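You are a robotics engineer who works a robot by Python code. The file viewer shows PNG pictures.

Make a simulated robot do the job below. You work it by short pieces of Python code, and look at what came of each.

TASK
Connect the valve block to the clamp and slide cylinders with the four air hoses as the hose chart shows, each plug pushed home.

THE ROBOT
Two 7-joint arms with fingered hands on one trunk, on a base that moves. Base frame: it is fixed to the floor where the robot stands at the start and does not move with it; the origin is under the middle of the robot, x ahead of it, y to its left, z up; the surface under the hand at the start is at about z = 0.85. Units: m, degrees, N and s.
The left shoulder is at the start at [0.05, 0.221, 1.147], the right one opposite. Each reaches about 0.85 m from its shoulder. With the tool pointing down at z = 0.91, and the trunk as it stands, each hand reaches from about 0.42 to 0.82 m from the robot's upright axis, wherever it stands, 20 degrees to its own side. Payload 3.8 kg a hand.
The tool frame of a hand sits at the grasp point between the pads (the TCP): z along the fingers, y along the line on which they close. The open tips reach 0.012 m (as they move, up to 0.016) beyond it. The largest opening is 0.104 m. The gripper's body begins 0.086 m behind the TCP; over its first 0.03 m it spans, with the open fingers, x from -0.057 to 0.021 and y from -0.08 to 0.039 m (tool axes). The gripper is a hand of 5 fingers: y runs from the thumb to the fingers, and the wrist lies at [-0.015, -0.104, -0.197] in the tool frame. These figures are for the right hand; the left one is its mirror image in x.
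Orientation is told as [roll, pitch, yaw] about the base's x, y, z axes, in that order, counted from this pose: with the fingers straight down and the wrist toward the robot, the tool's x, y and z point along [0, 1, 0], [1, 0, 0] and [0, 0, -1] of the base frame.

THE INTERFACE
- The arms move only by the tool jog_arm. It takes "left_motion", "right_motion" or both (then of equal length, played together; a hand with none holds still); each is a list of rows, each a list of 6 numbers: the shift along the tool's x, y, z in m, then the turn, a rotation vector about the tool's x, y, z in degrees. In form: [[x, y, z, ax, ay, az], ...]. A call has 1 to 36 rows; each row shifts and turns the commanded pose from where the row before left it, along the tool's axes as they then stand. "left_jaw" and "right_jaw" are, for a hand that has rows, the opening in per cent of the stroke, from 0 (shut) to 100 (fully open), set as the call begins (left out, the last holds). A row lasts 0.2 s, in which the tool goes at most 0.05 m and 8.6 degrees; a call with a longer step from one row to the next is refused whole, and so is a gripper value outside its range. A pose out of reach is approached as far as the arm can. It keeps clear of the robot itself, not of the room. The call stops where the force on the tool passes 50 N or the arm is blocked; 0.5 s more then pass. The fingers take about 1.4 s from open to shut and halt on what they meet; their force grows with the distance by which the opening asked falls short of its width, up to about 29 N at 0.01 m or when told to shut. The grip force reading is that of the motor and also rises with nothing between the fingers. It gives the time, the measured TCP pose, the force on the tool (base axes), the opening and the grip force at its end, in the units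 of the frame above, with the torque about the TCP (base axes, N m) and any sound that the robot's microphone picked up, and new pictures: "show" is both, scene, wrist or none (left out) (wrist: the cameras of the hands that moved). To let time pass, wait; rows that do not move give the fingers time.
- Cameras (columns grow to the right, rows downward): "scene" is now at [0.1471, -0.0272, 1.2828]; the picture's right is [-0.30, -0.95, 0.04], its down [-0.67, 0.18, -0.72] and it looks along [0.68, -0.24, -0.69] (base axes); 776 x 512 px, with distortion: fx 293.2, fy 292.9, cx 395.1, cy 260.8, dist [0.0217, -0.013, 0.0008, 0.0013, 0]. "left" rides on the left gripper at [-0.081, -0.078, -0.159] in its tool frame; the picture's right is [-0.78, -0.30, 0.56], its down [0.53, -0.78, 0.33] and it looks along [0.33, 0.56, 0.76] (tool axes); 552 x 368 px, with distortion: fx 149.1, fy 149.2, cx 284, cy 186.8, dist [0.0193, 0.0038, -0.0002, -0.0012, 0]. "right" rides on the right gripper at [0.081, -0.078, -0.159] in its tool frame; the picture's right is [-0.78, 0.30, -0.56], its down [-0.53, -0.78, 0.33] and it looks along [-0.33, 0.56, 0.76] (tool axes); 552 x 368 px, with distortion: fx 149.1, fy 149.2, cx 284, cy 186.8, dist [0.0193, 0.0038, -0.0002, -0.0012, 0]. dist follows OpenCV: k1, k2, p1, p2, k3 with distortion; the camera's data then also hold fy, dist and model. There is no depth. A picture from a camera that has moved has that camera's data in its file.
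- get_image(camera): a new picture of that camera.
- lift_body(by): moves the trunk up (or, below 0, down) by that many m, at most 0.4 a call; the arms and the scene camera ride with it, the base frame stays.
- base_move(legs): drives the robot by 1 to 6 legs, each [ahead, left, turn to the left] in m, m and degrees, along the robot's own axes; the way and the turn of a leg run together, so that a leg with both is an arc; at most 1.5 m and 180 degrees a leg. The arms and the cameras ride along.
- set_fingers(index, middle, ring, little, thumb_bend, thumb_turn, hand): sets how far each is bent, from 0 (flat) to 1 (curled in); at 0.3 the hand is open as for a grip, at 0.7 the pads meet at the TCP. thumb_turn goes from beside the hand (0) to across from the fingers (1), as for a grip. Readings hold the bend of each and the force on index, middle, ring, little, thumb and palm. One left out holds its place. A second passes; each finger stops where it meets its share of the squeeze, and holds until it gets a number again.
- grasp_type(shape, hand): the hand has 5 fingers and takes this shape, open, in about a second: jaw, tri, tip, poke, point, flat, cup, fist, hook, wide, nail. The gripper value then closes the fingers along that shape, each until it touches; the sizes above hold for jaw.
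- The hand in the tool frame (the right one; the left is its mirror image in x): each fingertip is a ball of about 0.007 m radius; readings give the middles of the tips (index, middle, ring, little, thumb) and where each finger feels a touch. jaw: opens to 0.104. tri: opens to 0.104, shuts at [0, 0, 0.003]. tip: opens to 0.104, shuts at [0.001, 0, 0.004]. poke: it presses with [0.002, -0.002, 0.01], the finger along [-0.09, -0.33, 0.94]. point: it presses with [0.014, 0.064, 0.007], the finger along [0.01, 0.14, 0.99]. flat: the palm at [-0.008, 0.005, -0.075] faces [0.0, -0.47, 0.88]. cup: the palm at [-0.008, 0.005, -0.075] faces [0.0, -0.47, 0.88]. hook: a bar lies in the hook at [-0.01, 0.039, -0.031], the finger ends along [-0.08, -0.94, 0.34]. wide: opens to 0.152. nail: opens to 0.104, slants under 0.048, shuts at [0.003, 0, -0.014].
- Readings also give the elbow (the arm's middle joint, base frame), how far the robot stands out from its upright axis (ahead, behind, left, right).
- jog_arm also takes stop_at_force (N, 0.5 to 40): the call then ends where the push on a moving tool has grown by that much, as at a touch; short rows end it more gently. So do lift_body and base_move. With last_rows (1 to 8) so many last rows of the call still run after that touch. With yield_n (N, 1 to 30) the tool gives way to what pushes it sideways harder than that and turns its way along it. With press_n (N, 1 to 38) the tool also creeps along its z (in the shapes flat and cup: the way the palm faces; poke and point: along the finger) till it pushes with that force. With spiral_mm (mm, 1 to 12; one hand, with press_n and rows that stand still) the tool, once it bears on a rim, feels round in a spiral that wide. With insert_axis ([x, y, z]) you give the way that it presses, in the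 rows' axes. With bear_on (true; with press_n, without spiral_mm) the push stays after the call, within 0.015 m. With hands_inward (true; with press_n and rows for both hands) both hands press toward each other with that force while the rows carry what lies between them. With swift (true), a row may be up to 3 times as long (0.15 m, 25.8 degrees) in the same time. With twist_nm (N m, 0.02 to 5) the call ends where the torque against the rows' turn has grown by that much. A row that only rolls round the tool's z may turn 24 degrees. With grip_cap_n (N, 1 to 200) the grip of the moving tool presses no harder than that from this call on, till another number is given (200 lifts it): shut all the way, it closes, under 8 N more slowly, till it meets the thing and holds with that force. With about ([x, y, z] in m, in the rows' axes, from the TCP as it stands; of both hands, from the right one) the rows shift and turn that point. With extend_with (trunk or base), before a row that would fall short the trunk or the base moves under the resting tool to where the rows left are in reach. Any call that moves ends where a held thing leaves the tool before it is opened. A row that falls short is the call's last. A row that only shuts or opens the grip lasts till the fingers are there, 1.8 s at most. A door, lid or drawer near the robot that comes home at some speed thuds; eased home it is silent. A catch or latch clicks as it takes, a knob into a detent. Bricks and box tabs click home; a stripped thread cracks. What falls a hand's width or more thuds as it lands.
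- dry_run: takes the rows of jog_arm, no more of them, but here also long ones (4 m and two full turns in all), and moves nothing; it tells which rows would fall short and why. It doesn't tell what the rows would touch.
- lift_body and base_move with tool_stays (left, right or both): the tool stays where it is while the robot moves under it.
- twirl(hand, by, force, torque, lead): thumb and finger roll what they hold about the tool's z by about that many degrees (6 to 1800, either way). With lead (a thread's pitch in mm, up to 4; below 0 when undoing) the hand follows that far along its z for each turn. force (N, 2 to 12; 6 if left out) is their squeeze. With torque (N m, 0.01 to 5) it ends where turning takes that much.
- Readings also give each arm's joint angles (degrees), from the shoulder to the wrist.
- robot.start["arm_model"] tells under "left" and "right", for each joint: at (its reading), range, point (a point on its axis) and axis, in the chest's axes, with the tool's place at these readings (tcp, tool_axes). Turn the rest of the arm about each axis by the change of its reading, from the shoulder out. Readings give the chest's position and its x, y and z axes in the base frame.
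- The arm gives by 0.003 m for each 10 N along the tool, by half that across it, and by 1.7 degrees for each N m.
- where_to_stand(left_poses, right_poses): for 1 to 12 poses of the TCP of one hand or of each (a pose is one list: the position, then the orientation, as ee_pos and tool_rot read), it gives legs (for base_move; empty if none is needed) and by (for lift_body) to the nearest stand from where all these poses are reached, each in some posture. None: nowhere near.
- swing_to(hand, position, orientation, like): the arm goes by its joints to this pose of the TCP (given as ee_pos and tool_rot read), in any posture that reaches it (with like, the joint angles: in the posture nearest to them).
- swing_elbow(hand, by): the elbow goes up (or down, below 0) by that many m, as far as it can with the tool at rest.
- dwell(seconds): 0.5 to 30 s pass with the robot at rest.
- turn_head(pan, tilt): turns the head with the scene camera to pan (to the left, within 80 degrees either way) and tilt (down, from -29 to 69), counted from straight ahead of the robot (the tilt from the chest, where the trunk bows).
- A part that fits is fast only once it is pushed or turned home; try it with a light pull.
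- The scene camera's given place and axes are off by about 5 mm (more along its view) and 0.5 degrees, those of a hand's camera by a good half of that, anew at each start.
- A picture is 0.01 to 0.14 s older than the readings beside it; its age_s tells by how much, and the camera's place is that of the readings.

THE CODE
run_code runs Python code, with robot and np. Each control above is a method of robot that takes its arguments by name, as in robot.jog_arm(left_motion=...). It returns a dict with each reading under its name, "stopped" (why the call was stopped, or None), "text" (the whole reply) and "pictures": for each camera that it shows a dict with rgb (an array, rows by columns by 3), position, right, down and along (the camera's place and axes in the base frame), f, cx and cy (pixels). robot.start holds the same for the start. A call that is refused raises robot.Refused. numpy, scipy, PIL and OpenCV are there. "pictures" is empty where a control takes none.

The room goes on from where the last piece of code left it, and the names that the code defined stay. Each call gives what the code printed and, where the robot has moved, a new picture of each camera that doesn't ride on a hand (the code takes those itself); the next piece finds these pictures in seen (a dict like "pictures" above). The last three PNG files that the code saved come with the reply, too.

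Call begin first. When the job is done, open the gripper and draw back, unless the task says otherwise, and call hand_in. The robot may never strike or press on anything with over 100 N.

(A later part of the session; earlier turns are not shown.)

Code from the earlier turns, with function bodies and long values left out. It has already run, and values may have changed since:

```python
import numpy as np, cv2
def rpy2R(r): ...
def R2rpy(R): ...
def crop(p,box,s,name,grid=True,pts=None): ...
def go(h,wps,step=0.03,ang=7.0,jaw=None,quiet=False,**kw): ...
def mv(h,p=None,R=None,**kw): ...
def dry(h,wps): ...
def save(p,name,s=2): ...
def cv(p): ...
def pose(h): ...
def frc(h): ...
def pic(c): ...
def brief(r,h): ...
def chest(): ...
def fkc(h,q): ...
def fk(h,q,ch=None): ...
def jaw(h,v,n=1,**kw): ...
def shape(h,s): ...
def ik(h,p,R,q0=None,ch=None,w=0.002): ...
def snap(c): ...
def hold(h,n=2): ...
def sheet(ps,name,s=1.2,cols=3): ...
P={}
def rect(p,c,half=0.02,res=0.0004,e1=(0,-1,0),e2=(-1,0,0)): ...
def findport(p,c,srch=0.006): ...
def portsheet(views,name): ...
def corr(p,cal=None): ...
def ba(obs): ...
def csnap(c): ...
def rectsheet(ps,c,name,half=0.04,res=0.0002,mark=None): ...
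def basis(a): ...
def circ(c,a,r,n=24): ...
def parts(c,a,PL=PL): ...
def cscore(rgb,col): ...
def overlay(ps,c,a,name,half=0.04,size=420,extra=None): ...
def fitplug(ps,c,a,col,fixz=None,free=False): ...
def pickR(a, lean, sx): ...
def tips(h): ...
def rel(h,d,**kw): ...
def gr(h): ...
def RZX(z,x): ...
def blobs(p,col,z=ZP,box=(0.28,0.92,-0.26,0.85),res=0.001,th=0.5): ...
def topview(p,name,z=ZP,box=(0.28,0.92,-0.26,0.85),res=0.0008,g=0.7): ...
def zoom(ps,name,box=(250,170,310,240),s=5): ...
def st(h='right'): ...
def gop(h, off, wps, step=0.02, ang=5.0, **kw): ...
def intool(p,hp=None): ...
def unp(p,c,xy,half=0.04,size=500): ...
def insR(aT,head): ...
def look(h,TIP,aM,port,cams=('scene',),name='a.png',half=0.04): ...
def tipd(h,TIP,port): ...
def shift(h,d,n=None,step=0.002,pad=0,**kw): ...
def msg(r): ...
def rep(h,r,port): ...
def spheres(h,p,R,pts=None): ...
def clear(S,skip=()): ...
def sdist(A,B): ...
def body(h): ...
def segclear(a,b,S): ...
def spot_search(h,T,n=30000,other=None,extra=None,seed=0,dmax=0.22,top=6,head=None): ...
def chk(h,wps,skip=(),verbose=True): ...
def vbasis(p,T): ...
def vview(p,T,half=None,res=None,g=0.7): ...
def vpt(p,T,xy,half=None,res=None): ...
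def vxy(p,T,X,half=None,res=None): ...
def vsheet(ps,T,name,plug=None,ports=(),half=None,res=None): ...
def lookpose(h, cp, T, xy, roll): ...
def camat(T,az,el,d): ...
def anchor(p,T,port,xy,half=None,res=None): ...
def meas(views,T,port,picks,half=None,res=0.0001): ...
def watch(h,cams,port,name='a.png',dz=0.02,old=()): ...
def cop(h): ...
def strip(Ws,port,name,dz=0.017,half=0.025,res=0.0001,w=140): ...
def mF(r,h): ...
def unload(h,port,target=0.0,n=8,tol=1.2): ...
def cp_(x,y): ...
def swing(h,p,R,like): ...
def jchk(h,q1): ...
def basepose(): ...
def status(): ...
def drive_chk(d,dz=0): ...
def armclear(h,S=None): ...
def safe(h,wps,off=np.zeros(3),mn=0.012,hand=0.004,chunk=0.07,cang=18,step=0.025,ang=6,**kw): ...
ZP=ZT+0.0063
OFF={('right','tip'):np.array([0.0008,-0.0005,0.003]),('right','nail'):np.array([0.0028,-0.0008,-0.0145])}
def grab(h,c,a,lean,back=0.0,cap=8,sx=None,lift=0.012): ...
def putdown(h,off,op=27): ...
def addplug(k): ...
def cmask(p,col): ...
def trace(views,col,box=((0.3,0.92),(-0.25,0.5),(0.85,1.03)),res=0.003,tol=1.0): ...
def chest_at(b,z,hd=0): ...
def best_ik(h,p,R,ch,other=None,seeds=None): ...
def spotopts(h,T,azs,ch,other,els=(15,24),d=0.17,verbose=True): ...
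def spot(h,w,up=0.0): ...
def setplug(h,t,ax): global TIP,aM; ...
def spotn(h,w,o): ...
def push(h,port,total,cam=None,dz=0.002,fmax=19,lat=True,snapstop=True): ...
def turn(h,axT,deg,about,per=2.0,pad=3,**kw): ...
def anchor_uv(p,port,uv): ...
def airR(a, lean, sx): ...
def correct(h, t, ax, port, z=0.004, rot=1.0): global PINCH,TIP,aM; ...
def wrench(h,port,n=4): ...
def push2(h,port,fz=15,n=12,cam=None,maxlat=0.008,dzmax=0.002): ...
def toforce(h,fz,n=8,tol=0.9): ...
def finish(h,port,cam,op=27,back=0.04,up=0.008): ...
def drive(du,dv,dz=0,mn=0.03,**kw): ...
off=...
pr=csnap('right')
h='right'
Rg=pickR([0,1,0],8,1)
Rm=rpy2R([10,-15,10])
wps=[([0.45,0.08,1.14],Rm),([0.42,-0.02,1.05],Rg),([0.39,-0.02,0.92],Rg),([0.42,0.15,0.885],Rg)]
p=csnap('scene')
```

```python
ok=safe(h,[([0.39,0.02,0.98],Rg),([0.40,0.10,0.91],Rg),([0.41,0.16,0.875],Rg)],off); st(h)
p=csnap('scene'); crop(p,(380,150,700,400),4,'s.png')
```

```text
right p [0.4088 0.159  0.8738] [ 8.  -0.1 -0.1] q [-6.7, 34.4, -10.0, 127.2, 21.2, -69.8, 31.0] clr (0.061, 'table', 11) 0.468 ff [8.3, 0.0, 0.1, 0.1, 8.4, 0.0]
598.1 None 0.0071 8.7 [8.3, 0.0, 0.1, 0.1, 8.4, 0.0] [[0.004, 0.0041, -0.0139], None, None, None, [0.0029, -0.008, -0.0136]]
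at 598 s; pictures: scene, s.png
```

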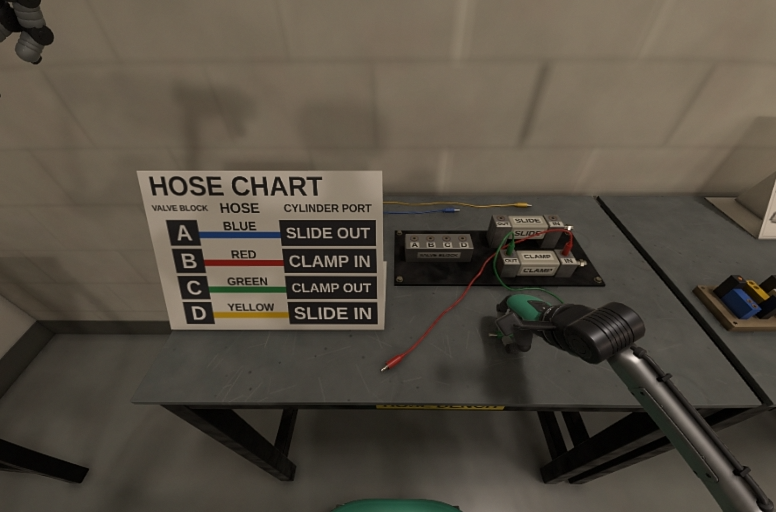

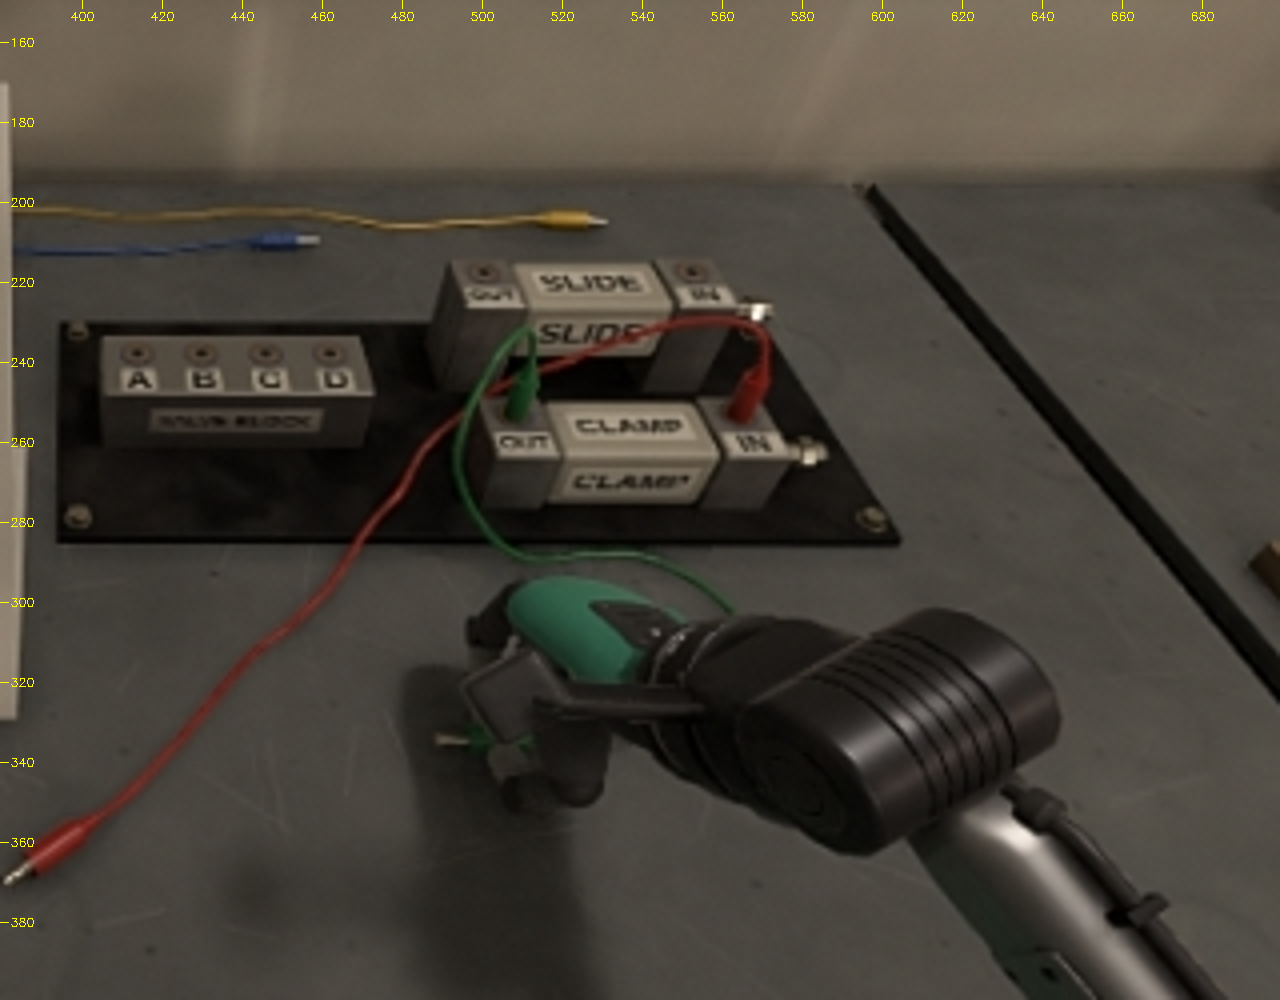

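```python
putdown(h,off); st(h)
ok=safe(h,[([0.42,0.15,1.0],Rg),([0.46,0.0,1.12],Rm)],off)
p=csnap('scene'); topview(p,'t.png')
```

```text
604.0 None 0.0277 0.1 [0.0, 0.0, 0.0, 0.0, 0.0, 0.0] [[0.0039, 0.0046, -0.014], None, None, None, [0.0026, -0.0078, -0.0146]]
right p [0.458  0.0004 1.118 ] [ 10.  -15.    9.6] q [12.1, 43.6, 25.7, 119.7, 64.7, -84.9, 2.5] clr (0.202, 'table', 20) 0.5 ff [0.0, 0.0, 0.0, 0.1, 0.0, 0.0]
at 610 s; pictures: scene, t.png
```

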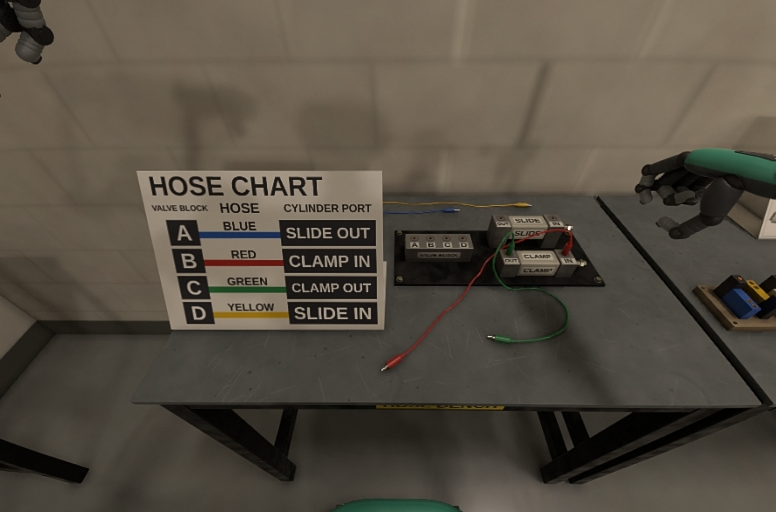

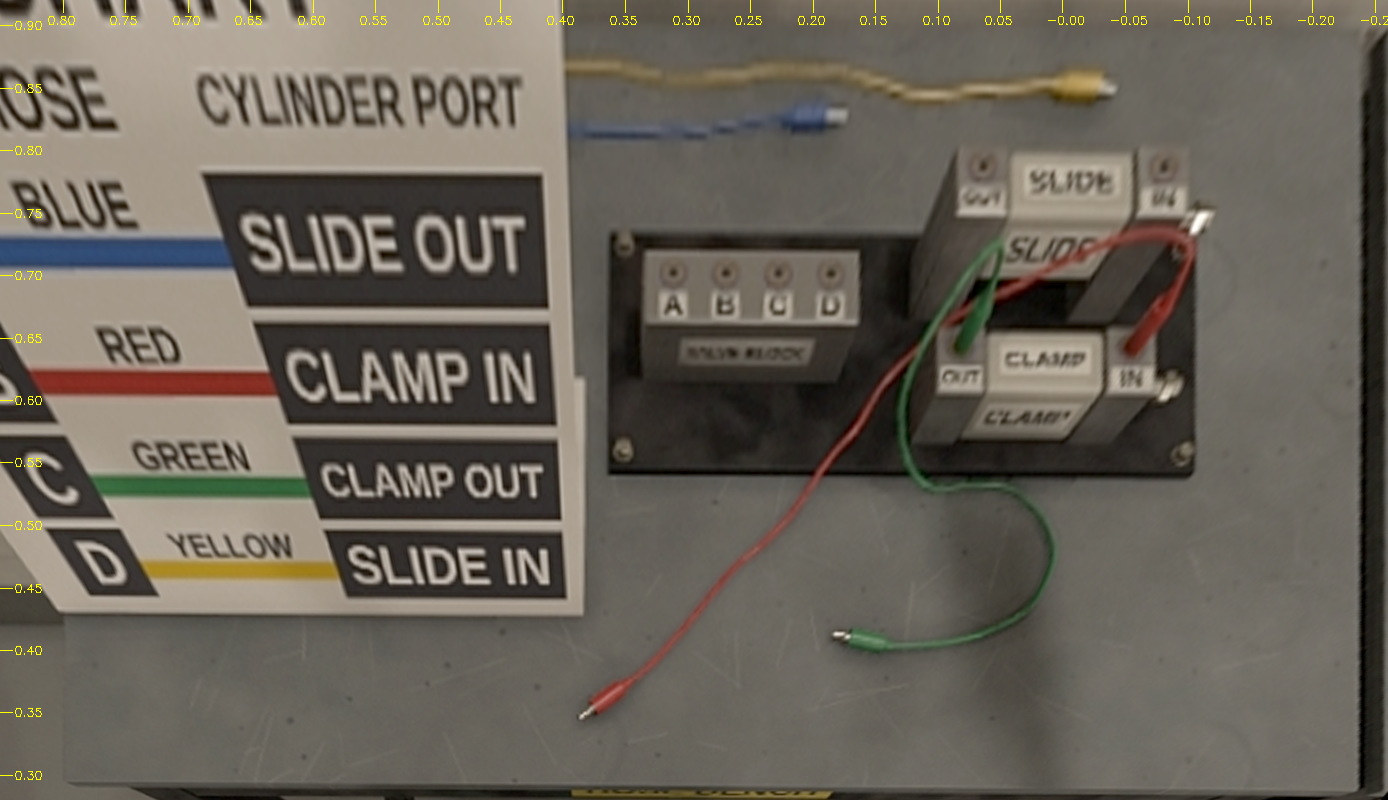

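```python
for b in [(0.095,0.30),(0.095,0.25),(0.095,0.2)]:
  for z in (1.13,1.17):
    ch=chest_at(b,z)
    out=[]
    for c,R in [([0.828,0.20,0.857],rpy2R([0,0,0])),([0.828,0.20,0.857],rpy2R([0,-10,0])),([0.80,-0.18,0.857],rpy2R([0,-5,0])),([0.80,-0.18,0.845],pickR([0,-1,0],44,-1))]:
        r=best_ik('right',np.array(c),R,ch)
        out.append(None if r is None else (round(r[0],3),r[3][1],int(r[1][3])))
    print(b,z,out)
```

```text
(0.095, 0.3) 1.13 [(0.054, 'wall', 48), (0.047, 'plugCO', 62), (0.062, 'table', 39), (-0.02, 'slide', 54)]
(0.095, 0.3) 1.17 [(0.054, 'wall', 37), (0.05, 'slide', 54), (0.062, 'table', 23), (-0.02, 'slide', 43)]
(0.095, 0.25) 1.13 [(0.054, 'wall', 41), (0.048, 'plugCO', 57), (0.062, 'table', 52), (-0.02, 'slide', 58)]
(0.095, 0.25) 1.17 [(0.054, 'wall', 26), (0.05, 'slide', 47), (0.062, 'table', 42), (-0.02, 'slide', 48)]
(0.095, 0.2) 1.13 [(0.054, 'wall', 27), (0.05, 'slide', 49), (0.056, 'other', 60), (-0.02, 'slide', 61)]
(0.095, 0.2) 1.17 [None, (0.05, 'slide', 37), (0.062, 'table', 52), (-0.02, 'slide', 51)]
at 610 s; pictures: none, as the robot has not moved
```

```python
b=basepose()[0]
print(drive(0.093-b[0],0.26-b[1],-0.085))
shape('right','tip'); jaw('right',30)
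```

```text
None 
None 
base (array([0.0916, 0.2557]), -0.6000000000000014) chest [0.1022 0.2566 1.1493] [-0.221, 0.236]
left [0.4612 0.5452 1.2181] [ 15. -25. -40.] [36.6, 63.5, 34.9, 133.0, 93.7, -93.5, 1.8] [('table', (0.143, 20)), ('chart', (0.144, 0)), ('foot', (0.217, 20))]
right [ 0.5497 -0.1037  1.0217] [ 10. -15.   9.] [9.4, 47.4, 31.4, 124.1, 69.5, -82.8, 5.0] [('table', (0.089, 20)), ('plugCI', (0.111, 0)), ('clamp', (0.133, 0))]
arm-arm 0.506
True
at 616 s; pictures: scene
```

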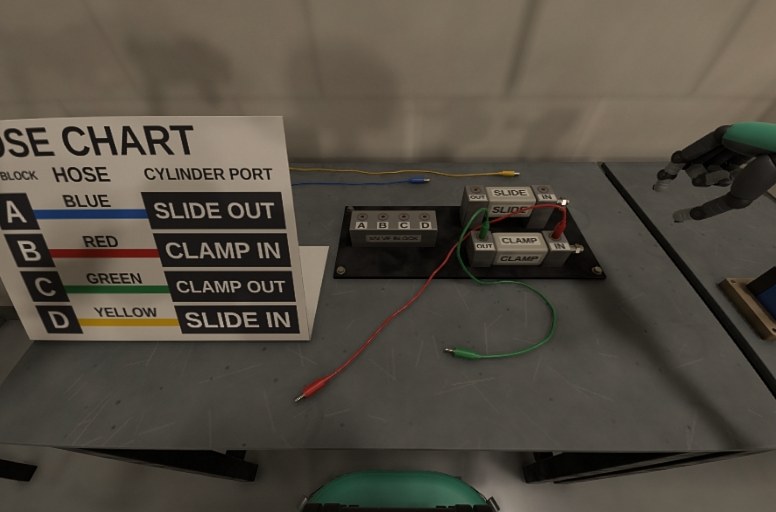

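```python
off=OFF[('right','tip')]
S0=csnap('scene')
Rv=rpy2R([0,-5,0])
chk(h,[([0.68,0.05,1.06],rpy2R([5,-15,5])),([0.82,0.19,0.98],Rv),([0.825,0.20,0.90],Rv)])
ok=safe(h,[([0.68,0.05,1.06],rpy2R([5,-15,5])),([0.82,0.19,0.98],Rv),([0.825,0.19,0.905],Rv)],off); hold(h)
W=[S0,csnap('right')]
c,a,_=fitplug(W,np.array([0.828,0.20,ZP]),[0,-1,0],'blue',fixz=ZP); print(c,a)
overlay(W,c,a,'o.png'); save(W[1],'r.png',2)
```

```text
chk [('table', (0.044, 0)), ('wall', (0.046, 4)), ('plate', (0.061, 3))] arm-arm 0.329 ikerr 0.0 q [ 73.   3. -43.  50.  19. -66.  32.] | every row is in reach
right p [0.8257 0.1921 0.906 ] [ 0.1 -4.9 -0.1] q [73.7, 4.8, -44.1, 51.9, 21.3, -67.3, 32.0] clr (0.064, 'wall', 11) 0.363 ff [0.1, 0.0, 0.1, 0.1, 0.1, 0.1]
[0.827  0.2042 0.8563] [ 0.029  -0.9996  0.    ]
at 626 s; pictures: scene, o.png, r.png
```

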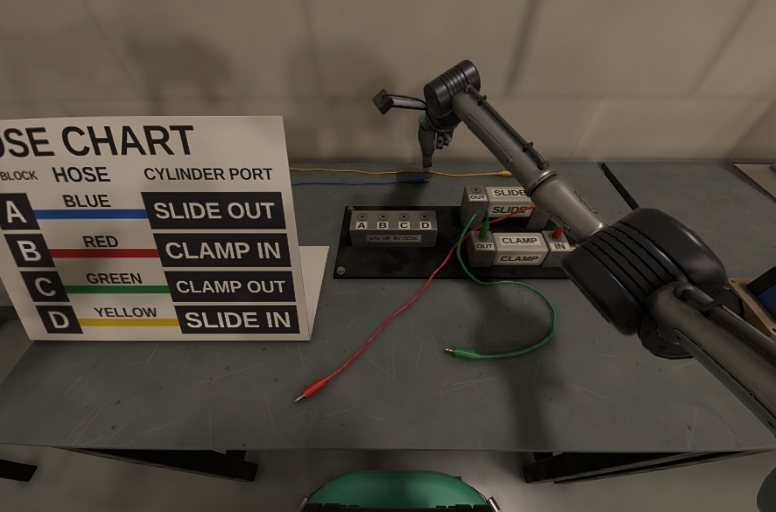

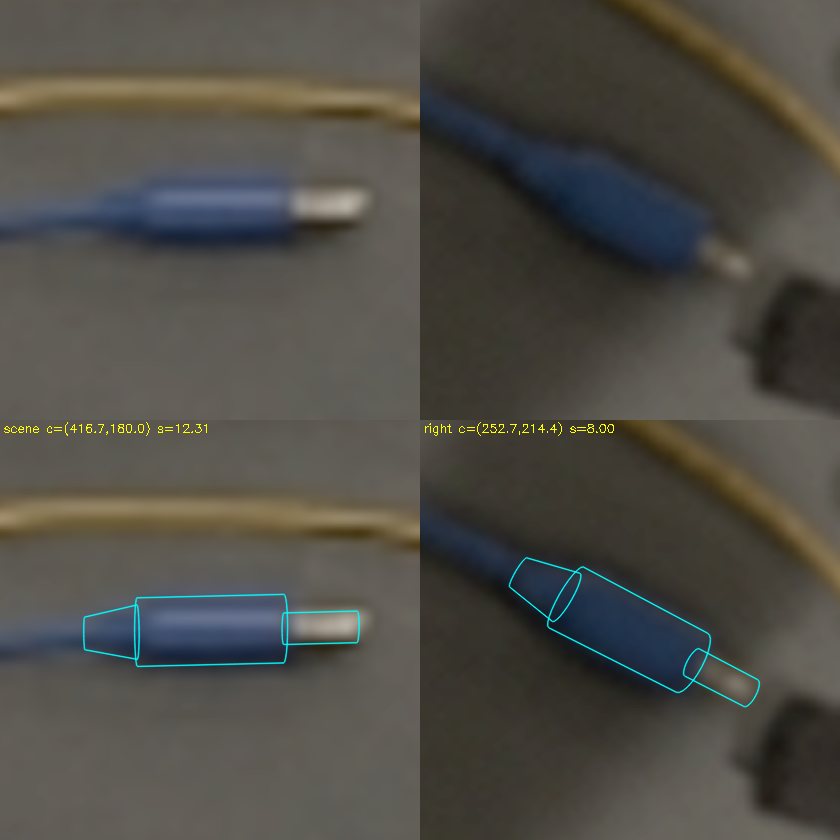

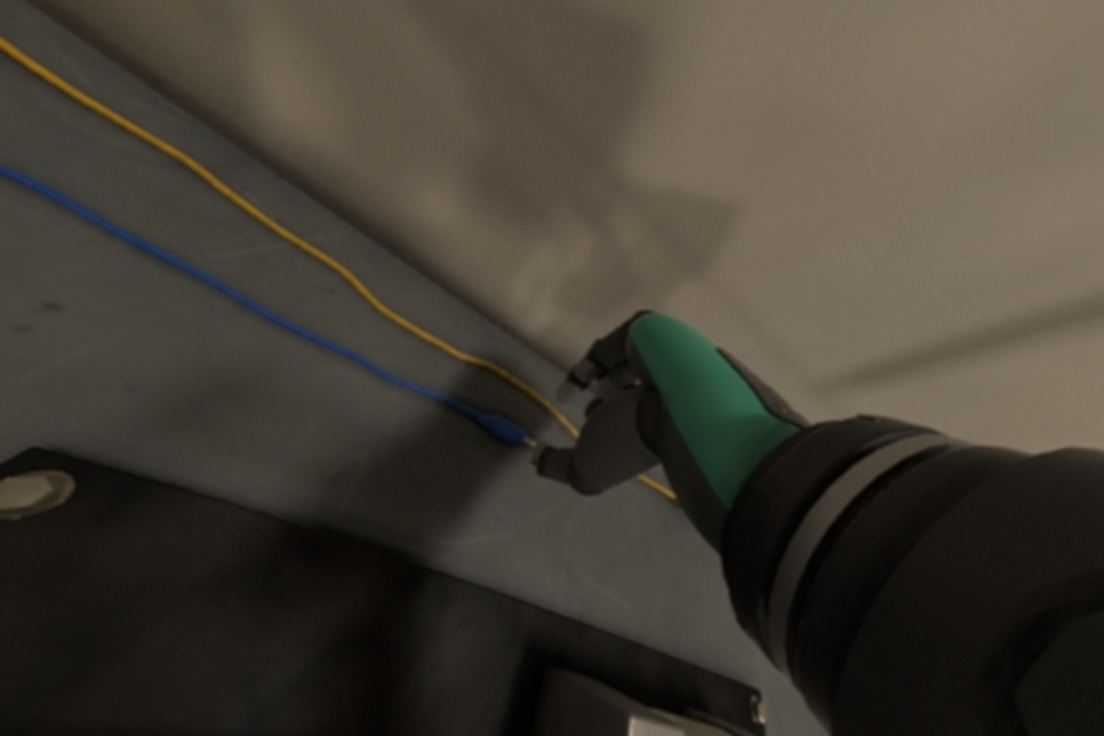

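```python
jaw(h,26)
G=grab(h,c,a,0,back=0.0,cap=9,lift=0.006)
print(G)
```

```text
right p [0.826  0.2035 0.8868] [-0.2 -0.2  1.8] q [77.5, -0.7, -43.7, 39.3, 24.3, -65.2, 26.9] clr (0.055, 'wall', 11) 0.37 ff [0.1, 0.0, 0.0, 0.0, 0.1, 0.0]
err [-0.9  0.8 -8.7]
touch z [0.858  0.8587] True [1.0, 0.0, 0.0, 0.1, 0.1, 0.0]
634.8 None 0.0066 9.1 [10.9, 0.0, 0.0, 0.0, 9.3, 0.0] [[0.0013, 0.0053, 0.0053], None, None, None, [-0.0001, -0.0074, 0.0039]]
635.7 None 0.0063 8.9 [8.5, 0.0, 0.1, 0.0, 8.2, 0.0] [[0.001, 0.004, 0.0052], None, None, None, [-0.0003, -0.0079, 0.0033]]
(array([[-0.029 ,  0.9996,  0.    ],
       [ 0.9996,  0.029 ,  0.    ],
       [-0.    ,  0.    , -1.    ]]), array([ 0.0008, -0.0005,  0.003 ]), array([-1.,  0.,  0.]))
at 636 s; pictures: scene, g.png
```

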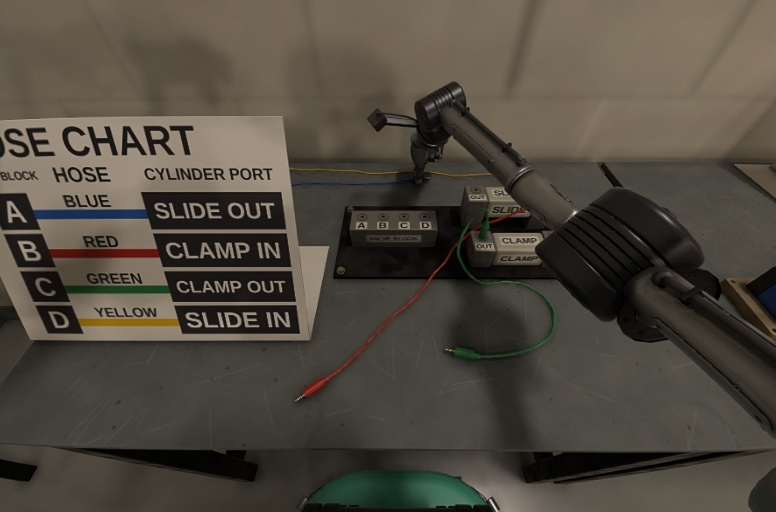

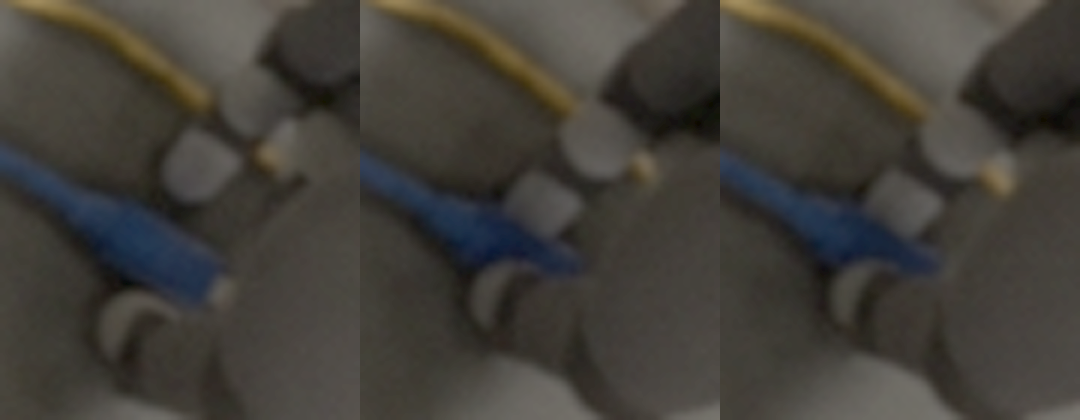

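```python
Rv=pickR([0,-1,0],0,-1)
ok=safe(h,[([0.815,0.14,0.866],Rv),([0.812,-0.06,0.866],Rv),([0.832,-0.15,0.866],Rv),([0.832,-0.185,0.866],Rv)],off,step=0.02); st(h)
p=csnap('scene'); topview(p,'t.png'); save(csnap('right'),'r.png',2)
```

```text
t=643.0 stop=None right: p=[ 0.8297 -0.1446  0.8687] rpy=[-0.1  0.3  0.2] F=[-1.2 -0.3 -0.5] open=0.006 g=8.7 ff=[8.4, 0.0, 0.1, 0.0, 8.2, 0.0] q=[84.8, 21.7, -32.6, 13.3, 47.7, -52.6, -18.9]
   >> right hand out of reach, approached as far as the arm can: row 3 (row 3: the arm is stretched; short by 0.008 m and 0.0 degrees)
643.0 None 0.006 8.7 [8.4, 0.0, 0.1, 0.0, 8.2, 0.0] [[0.0017, 0.0059, 0.0046], None, None, None, [-0.0001, -0.0078, 0.0034]]
at 643 s; pictures: scene, t.png, r.png
```

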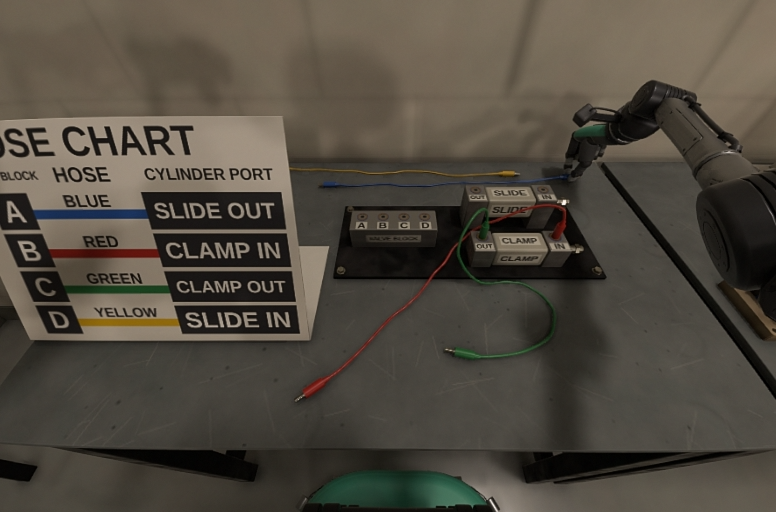

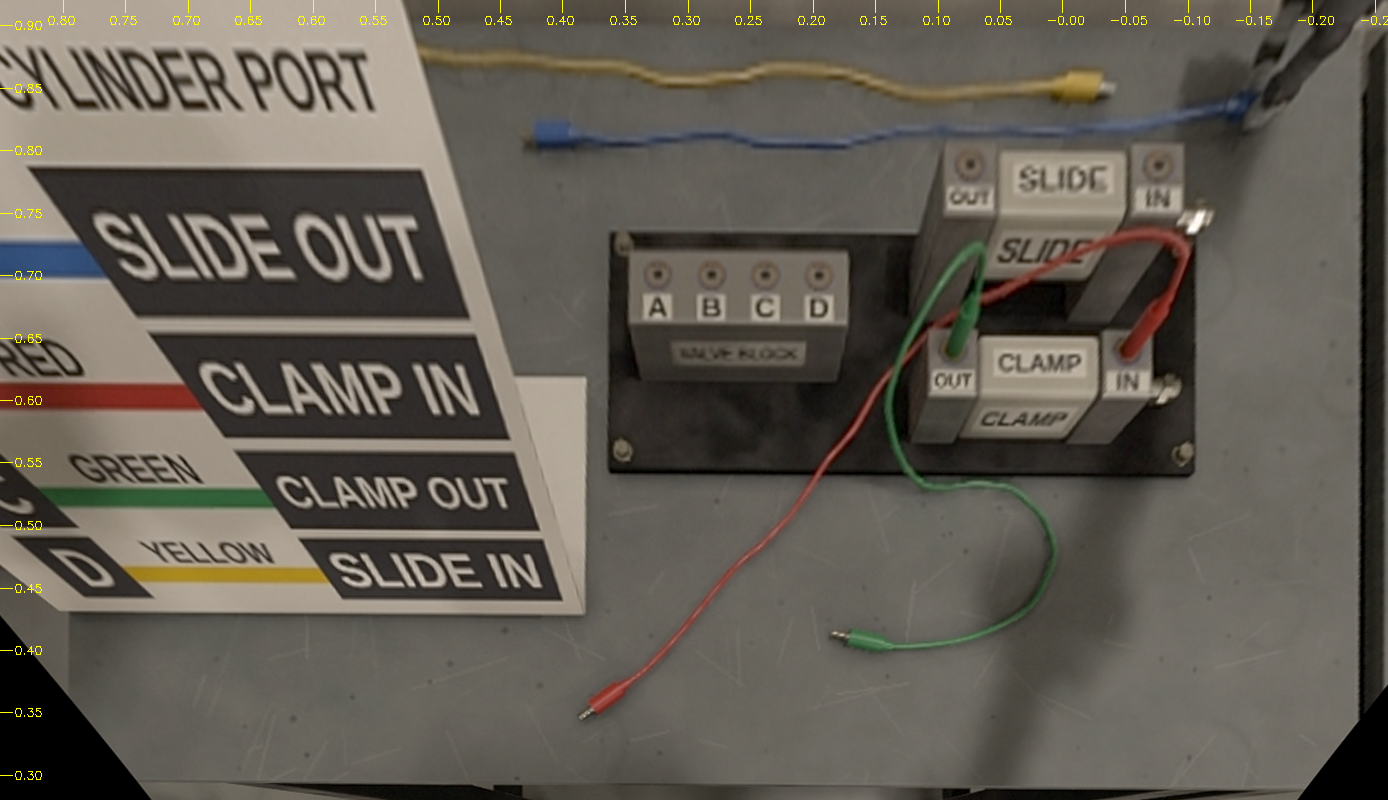

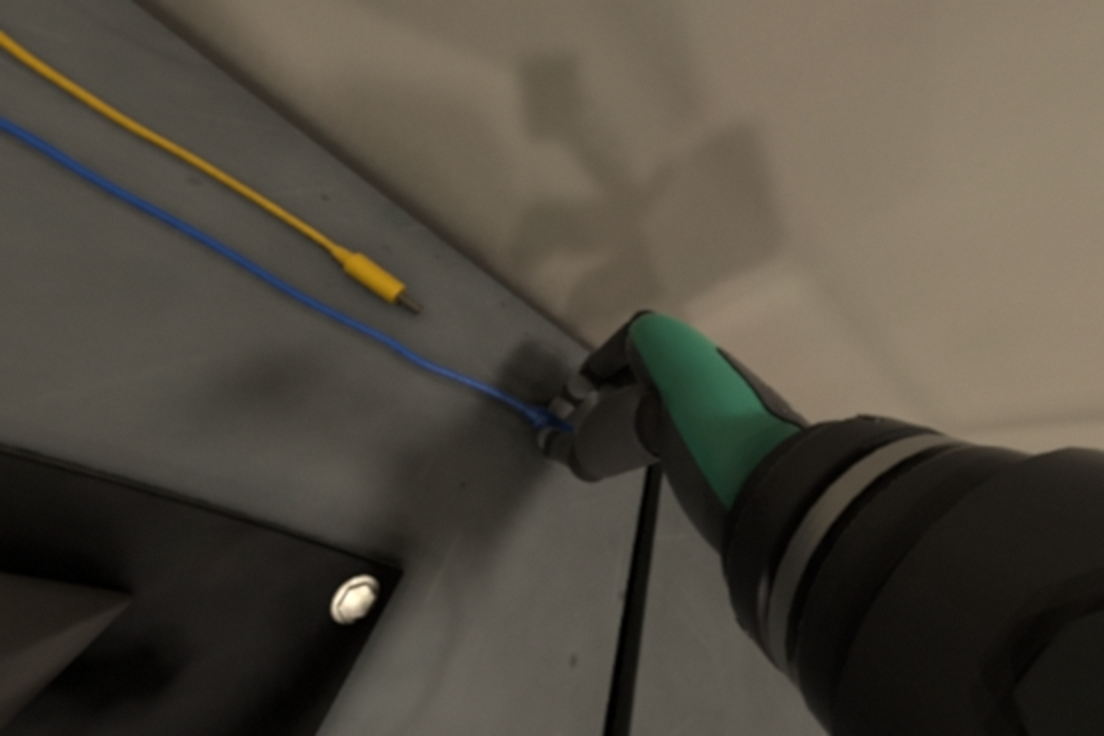

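```python
drive(0,-0.05,0,hold=('right',)); st(h)
putdown(h,off,op=27); st(h)
shift(h,[-0.01,0,0.01],step=0.01)
shape(h,'nail'); jaw(h,26)
b=basepose()[0]; drive(0.095-b[0],0.0,0,mn=0.02) if abs(0.095-b[0])>0.006 else None
status()
```

```text
None 
base (array([0.0908, 0.2093]), -0.7000000000000028) chest [0.1041 0.2076 1.1468] [-0.221, 0.236]
left [0.4628 0.4973 1.2152] [ 15. -25. -40.] [36.4, 63.3, 35.0, 133.1, 93.6, -93.6, 1.7] [('table', (0.138, 20)), ('chart', (0.14, 0)), ('foot', (0.213, 20))]
right [ 0.8301 -0.1928  0.8679] [0. 0. 0.] [84.3, 22.0, -32.5, 14.3, 47.7, -52.9, -18.5] [('table', (0.012, 0)), ('wall', (0.038, 4)), ('plate', (0.089, 3))]
arm-arm 0.464
644.5 None 0.0064 9.2 [8.5, 0.0, 0.0, 0.1, 8.5, 0.0] [[0.0012, 0.004, 0.0046], None, None, None, [0.0009, -0.0083, 0.0038]]
650.1 None 0.025 0.1 [0.0, 0.0, 0.0, 0.0, 0.1, 0.0] [[0.0014, 0.004, 0.0046], None, None, None, [0.0014, -0.0083, 0.0036]]
base (array([0.0907, 0.2094]), -0.7000000000000028) chest [0.1021 0.2062 1.1471] [-0.22, 0.236]
left [0.4635 0.4959 1.2167] [ 15. -25. -40.] [36.6, 63.5, 34.9, 133.0, 93.8, -93.5, 1.8] [('table', (0.141, 20)), ('chart', (0.141, 0)), ('foot', (0.216, 20))]
right [ 0.8203 -0.1944  0.9136] [0. 0. 0.] [79.2, 29.8, -34.4, 35.5, 47.8, -63.0, -8.6] [('wall', (0.048, 4)), ('table', (0.058, 0)), ('plate', (0.107, 3))]
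arm-arm 0.475
at 654 s; pictures: scene
```

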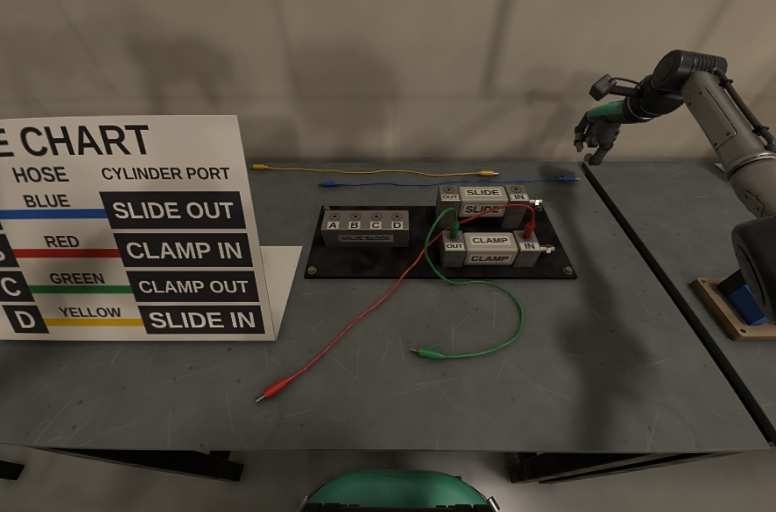

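```python
off=OFF[('right','nail')]
def insopt(h,port,lean,head,b,z=1.23,hd=0,depth=-0.014):
    sx=-1 if h=='right' else 1
    a_=np.array([sx*np.cos(np.radians(lean)),0,np.sin(np.radians(lean))]); o=OFF[(h,'nail')]
    T_=o+[0.0017*(-sx),0,0.003]+a_*0.033; R=insR(a_,head); p=port+[0,0,depth]-R@T_
    r=best_ik(h,p,R,chest_at(b,z,hd)); S=spheres(h,p,R); hc=list(clear(S[1:11]).items())[:2]
    return (None if r is None else (round(r[0],3),r[3][1],np.round(r[1]).astype(int).tolist())),hc,p,R
for head in (10,20,30,45,60):
    for lean in (35,42):
        print('head',head,'lean',lean,insopt('right',P['SO'],lean,head,(0.09,0.2))[1])
        for b in [(0.09,0.2),(0.09,0.3),(0.09,0.38)]:
            print('    ',b,insopt('right',P['SO'],lean,head,b)[0])
```

```text
head 10 lean 35 [('slide', (0.003, 6)), ('plugCO', (0.018, 7))]
     (0.09, 0.2) (0.003, 'plugCO', [34, 10, -47, 89, -32, -87, 141])
     (0.09, 0.3) (0.003, 'plugCO', [29, 23, -40, 98, -25, -82, 138])
     (0.09, 0.38) (0.003, 'plugCO', [26, 34, -34, 101, -18, -75, 137])
head 10 lean 42 [('slide', (0.007, 6)), ('plugCO', (0.021, 6))]
     (0.09, 0.2) (0.012, 'plugCO', [37, 9, -46, 88, -27, -92, 135])
     (0.09, 0.3) (0.012, 'plugCO', [33, 23, -40, 97, -19, -87, 132])
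     (0.09, 0.38) (0.012, 'plugCO', [29, 33, -34, 100, -12, -80, 130])
head 20 lean 35 [('slide', (-0.001, 6)), ('plugCO', (0.02, 9))]
     (0.09, 0.2) (0.006, 'plugCO', [32, 16, -46, 95, -26, -79, 136])
     (0.09, 0.3) (0.006, 'plugCO', [28, 30, -39, 102, -18, -72, 134])
     (0.09, 0.38) (0.006, 'plugCO', [24, 41, -34, 104, -10, -65, 134])
head 20 lean 42 [('slide', (0.003, 6)), ('plugCO', (0.028, 9))]
     (0.09, 0.2) (0.017, 'plugCO', [35, 15, -46, 94, -21, -85, 129])
     (0.09, 0.3) (0.017, 'plugCO', [31, 29, -40, 101, -12, -78, 127])
     (0.09, 0.38) (0.017, 'plugCO', [28, 41, -35, 103, -4, -71, 127])
head 30 lean 35 [('slide', (-0.007, 6)), ('plugCO', (0.018, 9))]
     (0.09, 0.2) (0.007, 'plugCO', [32, 22, -46, 99, -19, -70, 131])
     (0.09, 0.3) (0.007, 'plugCO', [28, 37, -40, 104, -10, -62, 130])
     (0.09, 0.38) (0.007, 'plugCO', [25, 49, -36, 104, -2, -53, 132])
head 30 lean 42 [('slide', (-0.001, 6)), ('plugCO', (0.026, 9))]
     (0.09, 0.2) (0.017, 'plugCO', [35, 21, -46, 98, -14, -76, 124])
     (0.09, 0.3) (0.017, 'plugCO', [31, 36, -40, 104, -4, -69, 123])
     (0.09, 0.38) (0.017, 'plugCO', [29, 48, -37, 104, 4, -60, 123])
head 45 lean 35 [('slide', (-0.011, 6)), ('plugCO', (0.02, 9))]
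     (0.09, 0.2) (0.015, 'slide', [34, 32, -47, 101, -5, -55, 124])
     (0.09, 0.3) (0.015, 'slide', [31, 48, -44, 104, 4, -45, 124])
     (0.09, 0.38) (0.015, 'slide', [32, 60, -46, 101, 11, -34, 126])
head 45 lean 42 [('slide', (-0.005, 6)), ('plugCO', (0.027, 9))]
     (0.09, 0.2) (0.023, 'slide', [36, 31, -48, 101, 0, -62, 116])
     (0.09, 0.3) (0.023, 'slide', [34, 47, -44, 104, 10, -53, 116])
     (0.09, 0.38) (0.023, 'slide', [34, 58, -45, 101, 19, -42, 115])
head 60 lean 35 [('slide', (-0.011, 6)), ('plugCO', (0.025, 8))]
     (0.09, 0.2) (0.011, 'slide', [41, 42, -54, 99, 12, -38, 115])
     (0.09, 0.3) (0.011, 'slide', [45, 57, -60, 98, 22, -26, 115])
     (0.09, 0.38) (0.011, 'slide', [59, 67, -78, 93, 28, -12, 118])
head 60 lean 42 [('slide', (-0.005, 6)), ('plugCO', (0.028, 8))]
     (0.09, 0.2) (0.02, 'slide', [42, 40, -53, 99, 17, -47, 106])
     (0.09, 0.3) (0.02, 'slide', [43, 55, -54, 99, 29, -35, 102])
     (0.09, 0.38) (0.02, 'slide', [46, 64, -58, 95, 44, -25, 92])
at 654 s; pictures: none, as the robot has not moved
```

```python
b=basepose()[0]
for z in (1.147,1.19,1.23):
    print(z,insopt('right',P['SO'],42,25,b,z)[0], best_ik('right',np.array([0.83,-0.193,0.8563])-pickR([0,-1,0],45,-1)@off,pickR([0,-1,0],45,-1),chest_at(b,z))[3] if best_ik('right',np.array([0.83,-0.193,0.8563])-pickR([0,-1,0],45,-1)@off,pickR([0,-1,0],45,-1),chest_at(b,z)) else None)
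_,_,pI,RI=insopt('right',P['SO'],42,25,b,1.19)
SI_=best_ik('right',pI,RI,chest_at(b,1.19))[2]
T=P['SO']+[0,0,0.02]
for z in (1.147,1.19):
    print(z); SP=spotopts('left',T,(45,60,75,90,105,120,135),chest_at(b,z),SI_)
```

```text
1.147 (0.004, 'table', [43, 20, -42, 109, -12, -92, 120]) (0.011, 'slide', 15)
1.19 (0.017, 'plugCO', [38, 20, -43, 103, -15, -86, 123]) None
1.23 (0.017, 'plugCO', [35, 20, -45, 97, -17, -80, 127]) None
1.147
 az 90 clr 0.009 el 24 (0.5, -0.6) 0 [0.8221 0.1153 1.0134] [  54.  -16. -113.] [  79.  -14.    4.   30.   58.  -66. -124.] (0.009, 'chart', 18)
 az 105 clr -0.004 el 24 (0.9, -0.15) -20 [0.7929 0.1232 1.0449] [  52.  -41. -109.] [  63.  -14.    4.   53.   72.  -65. -108.] (-0.004, 'chart', 18)
 az 120 clr -0.015 el 24 (0.9, -0.15) -20 [0.7851 0.1484 1.0449] [ 52. -41. -94.] [ 50.  -8.  -9.  76.  65. -48. -89.] (-0.015, 'chart', 18)
 az 135 clr 0.007 el 24 (0.5, -0.6) 0 [0.7777 0.2037 1.0134] [ 54. -16. -68.] [ 45.  -8. -18.  91.   9. -55. -57.] (0.007, 'table', 20)
1.19
 az 90 clr -0.005 el 24 (1.1, -0.7) 20 [0.793  0.1134 1.0963] [  79.  -24. -130.] [  69.  -15.   14.   36.   75.  -72. -148.] (-0.005, 'chart', 18)
 az 105 clr -0.002 el 24 (0.5, -0.6) 0 [0.8152 0.1483 1.0134] [ 54. -16. -98.] [  58.   -9.  -10.   55.   56.  -54. -106.] (-0.002, 'chart', 18)
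 az 120 clr -0.001 el 24 (0.9, -0.15) -20 [0.7851 0.1484 1.0449] [ 52. -41. -94.] [  46.  -10.   -5.   69.   69.  -48. -100.] (-0.001, 'chart', 18)
 az 135 clr 0.027 el 24 (0.5, -0.6) 0 [0.7777 0.2037 1.0134] [ 54. -16. -68.] [ 40.  -8. -18.  87.  10. -48. -59.] (0.038, 'chart', 19)
at 654 s; pictures: none, as the robot has not moved
```

```python
b=(0.095,0.13)
for z in (1.147,1.17,1.19,1.23):
    r=best_ik('right',np.array([0.83,-0.193,0.8563])-pickR([0,-1,0],45,-1)@off,pickR([0,-1,0],45,-1),chest_at(b,z))
    print(z,insopt('right',P['SO'],42,25,b,z)[0],insopt('right',P['SO'],42,35,b,z)[0], None if r is None else (r[3],np.round(r[1])))
_,_,pI,RI=insopt('right',P['SO'],42,25,b,1.19)
SI_=best_ik('right',pI,RI,chest_at(b,1.19))[2]
for z in (1.19,1.23):
    print(z); SP=spotopts('left',T,(75,90,105,120,135,150,165),chest_at(b,z),SI_)
```

```text
1.147 (0.013, 'table', [49, 10, -51, 101, -16, -97, 125]) (0.005, 'table', [46, 14, -47, 105, -11, -88, 117]) ((0.011, 'slide', 15), array([ 74.,  17., -59.,  41.,   4., -64.,  17.]))
1.17 (0.017, 'plugCO', [43, 8, -48, 98, -21, -92, 123]) (0.019, 'plugCO', [43, 14, -47, 103, -13, -85, 118]) ((0.011, 'slide', 15), array([ 72.,  13., -58.,  31.,   1., -59.,  18.]))
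1.19 (0.017, 'plugCO', [41, 8, -48, 96, -22, -89, 125]) (0.019, 'plugCO', [41, 14, -48, 100, -14, -82, 120]) ((0.011, 'slide', 15), array([ 74.,   4., -51.,  13.,  -7., -49.,  19.]))
1.23 (0.017, 'plugCO', [38, 8, -50, 90, -23, -84, 129]) (0.019, 'plugCO', [37, 14, -50, 94, -16, -76, 123]) None
1.19
 az 90 clr 0.028 el 24 (0.5, -0.6) 0 [0.8221 0.1153 1.0134] [  54.  -16. -113.] [  72.   -7.    7.   31.   61.  -72. -131.] (0.028, 'chart', 18)
 az 105 clr 0.015 el 24 (0.5, -0.6) 0 [0.8152 0.1483 1.0134] [ 54. -16. -98.] [  55.   -1.   -7.   62.   61.  -61. -108.] (0.015, 'chart', 18)
 az 120 clr 0.014 el 24 (0.9, -0.15) -20 [0.7851 0.1484 1.0449] [ 52. -41. -94.] [  44.   -4.   -0.   74.   73.  -56. -100.] (0.014, 'chart', 19)
 az 135 clr 0.027 el 24 (0.9, -0.5) 0 [0.773  0.192  1.0553] [ 62. -30. -76.] [ 35.   9. -18.  97.  37. -34. -65.] (0.027, 'table', 20)
1.23
 az 90 clr 0.016 el 24 (1.1, -0.7) 20 [0.793  0.1134 1.0963] [  79.  -24. -130.] [  65.   -8.   19.   33.   76.  -80. -153.] (0.016, 'chart', 18)
 az 105 clr 0.023 el 24 (0.5, -0.6) 0 [0.8152 0.1483 1.0134] [ 54. -16. -98.] [  53.   -3.   -4.   55.   62.  -59. -116.] (0.023, 'chart', 18)
 az 120 clr 0.015 el 24 (0.9, -0.15) -20 [0.7851 0.1484 1.0449] [ 52. -41. -94.] [  42.   -6.    4.   67.   75.  -56. -109.] (0.015, 'chart', 19)
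 az 135 clr 0.033 el 15 (0.5, -0.6) 0 [0.7706 0.2107 1.0111] [ 58. -25. -70.] [ 29.   9. -18.  91.  31. -31. -64.] (0.033, 'chart', 19)
at 654 s; pictures: none, as the robot has not moved
```

```python
b=basepose()[0]
drive(0.095-b[0],0.13-b[1],0.015,mn=0.02)
S0=csnap('scene')
c=np.array([0.830,-0.193,ZP]); a=np.array([0,-1.,0])
ok=safe(h,[([0.83,-0.2,0.93],pickR(a,20,-1)),([0.83,-0.19,0.90],pickR(a,44,-1))],off); hold(h)
W=[S0,csnap('right')]
c,a,_=fitplug(W,c,a,'blue',fixz=ZP); print(c,a)
overlay(W,c,a,'o.png'); save(W[1],'r.png',2)
```

```text
None 
None 
base (array([0.0942, 0.1272]), -0.40000000000000213) chest [0.1025 0.1291 1.1624] [-0.235, 0.221]
left [0.4678 0.4176 1.2313] [ 15. -25. -40.] [36.1, 63.4, 33.6, 132.6, 93.0, -93.1, 1.4] [('chart', (0.148, 0)), ('table', (0.155, 20)), ('foot', (0.225, 20))]
right [ 0.8238 -0.2731  0.9286] [-0.  0.  0.] [78.1, 23.8, -17.7, 30.6, 33.4, -64.2, -14.0] [('wall', (0.044, 4)), ('table', (0.073, 0)), ('other', (0.112, 20))]
arm-arm 0.468
right p [ 0.8301 -0.1892  0.9009] [-44.2  -0.1  -0.5] q [70.0, 14.1, -44.0, 43.8, -5.5, -67.9, 10.1] clr (0.019, 'slide', 15) 0.448 ff [0.0, 0.1, 0.1, 0.1, 0.0, 0.0]
[ 0.8298 -0.1968  0.8563] [-0.0005 -1.      0.    ]
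at 662 s; pictures: scene, o.png, r.png
```

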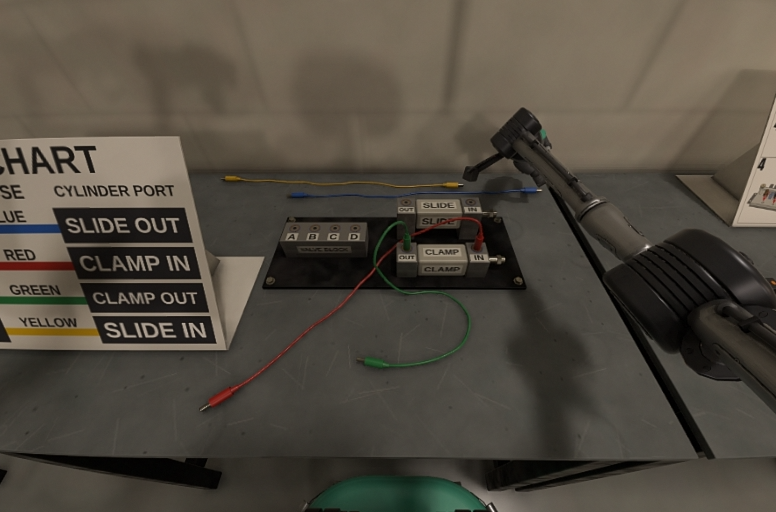

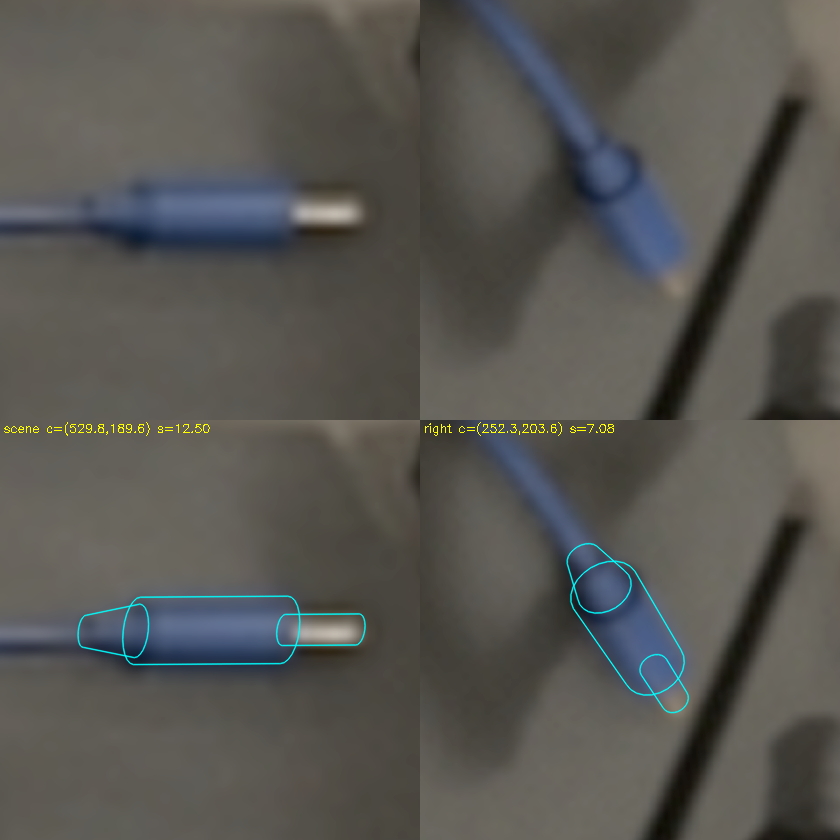

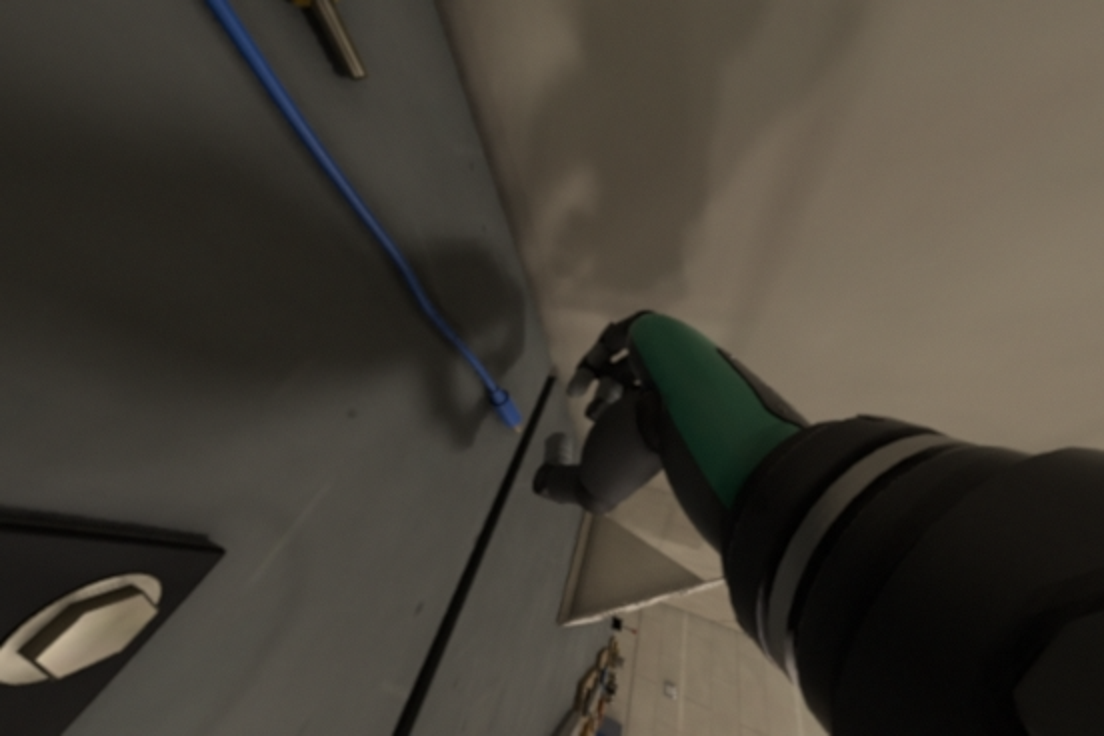

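```python
wl=([0.72,0.22,1.12],rpy2R([55,-30,-72]))
chk('left',[([0.58,0.30,1.22],rpy2R([35,-28,-55])),wl])
ok=safe('left',[([0.58,0.30,1.22],rpy2R([35,-28,-55])),wl],mn=0.02)
if ok:
    G=grab(h,c,a,45,back=0.005,cap=8); print(G)
```

```text
chk [('chart', (0.039, 14)), ('table', (0.096, 20)), ('foot', (0.12, 20))] arm-arm 0.217 ikerr 0.0 q [ 54.  41. -35. 115.  35. -42. -18.] | every row is in reach
left p [0.7196 0.2187 1.1193] [ 55.2 -30.1 -72. ] q [56.3, 44.0, -38.6, 115.0, 34.1, -40.0, -14.3] clr (0.04, 'chart', 14) 0.216 ff [0.1, 0.0, 0.0, 0.1, 0.1, 0.1]
ABORT (0.011, 'slide', 15) ('table', (0.019, 0)) 0.22240998865444167 at [ 0.8298 -0.1918  0.8863] [-45.   0.  -0.] [ 69.  13. -45.  41.  -7. -66.  11.]
None
at 668 s; pictures: scene
```

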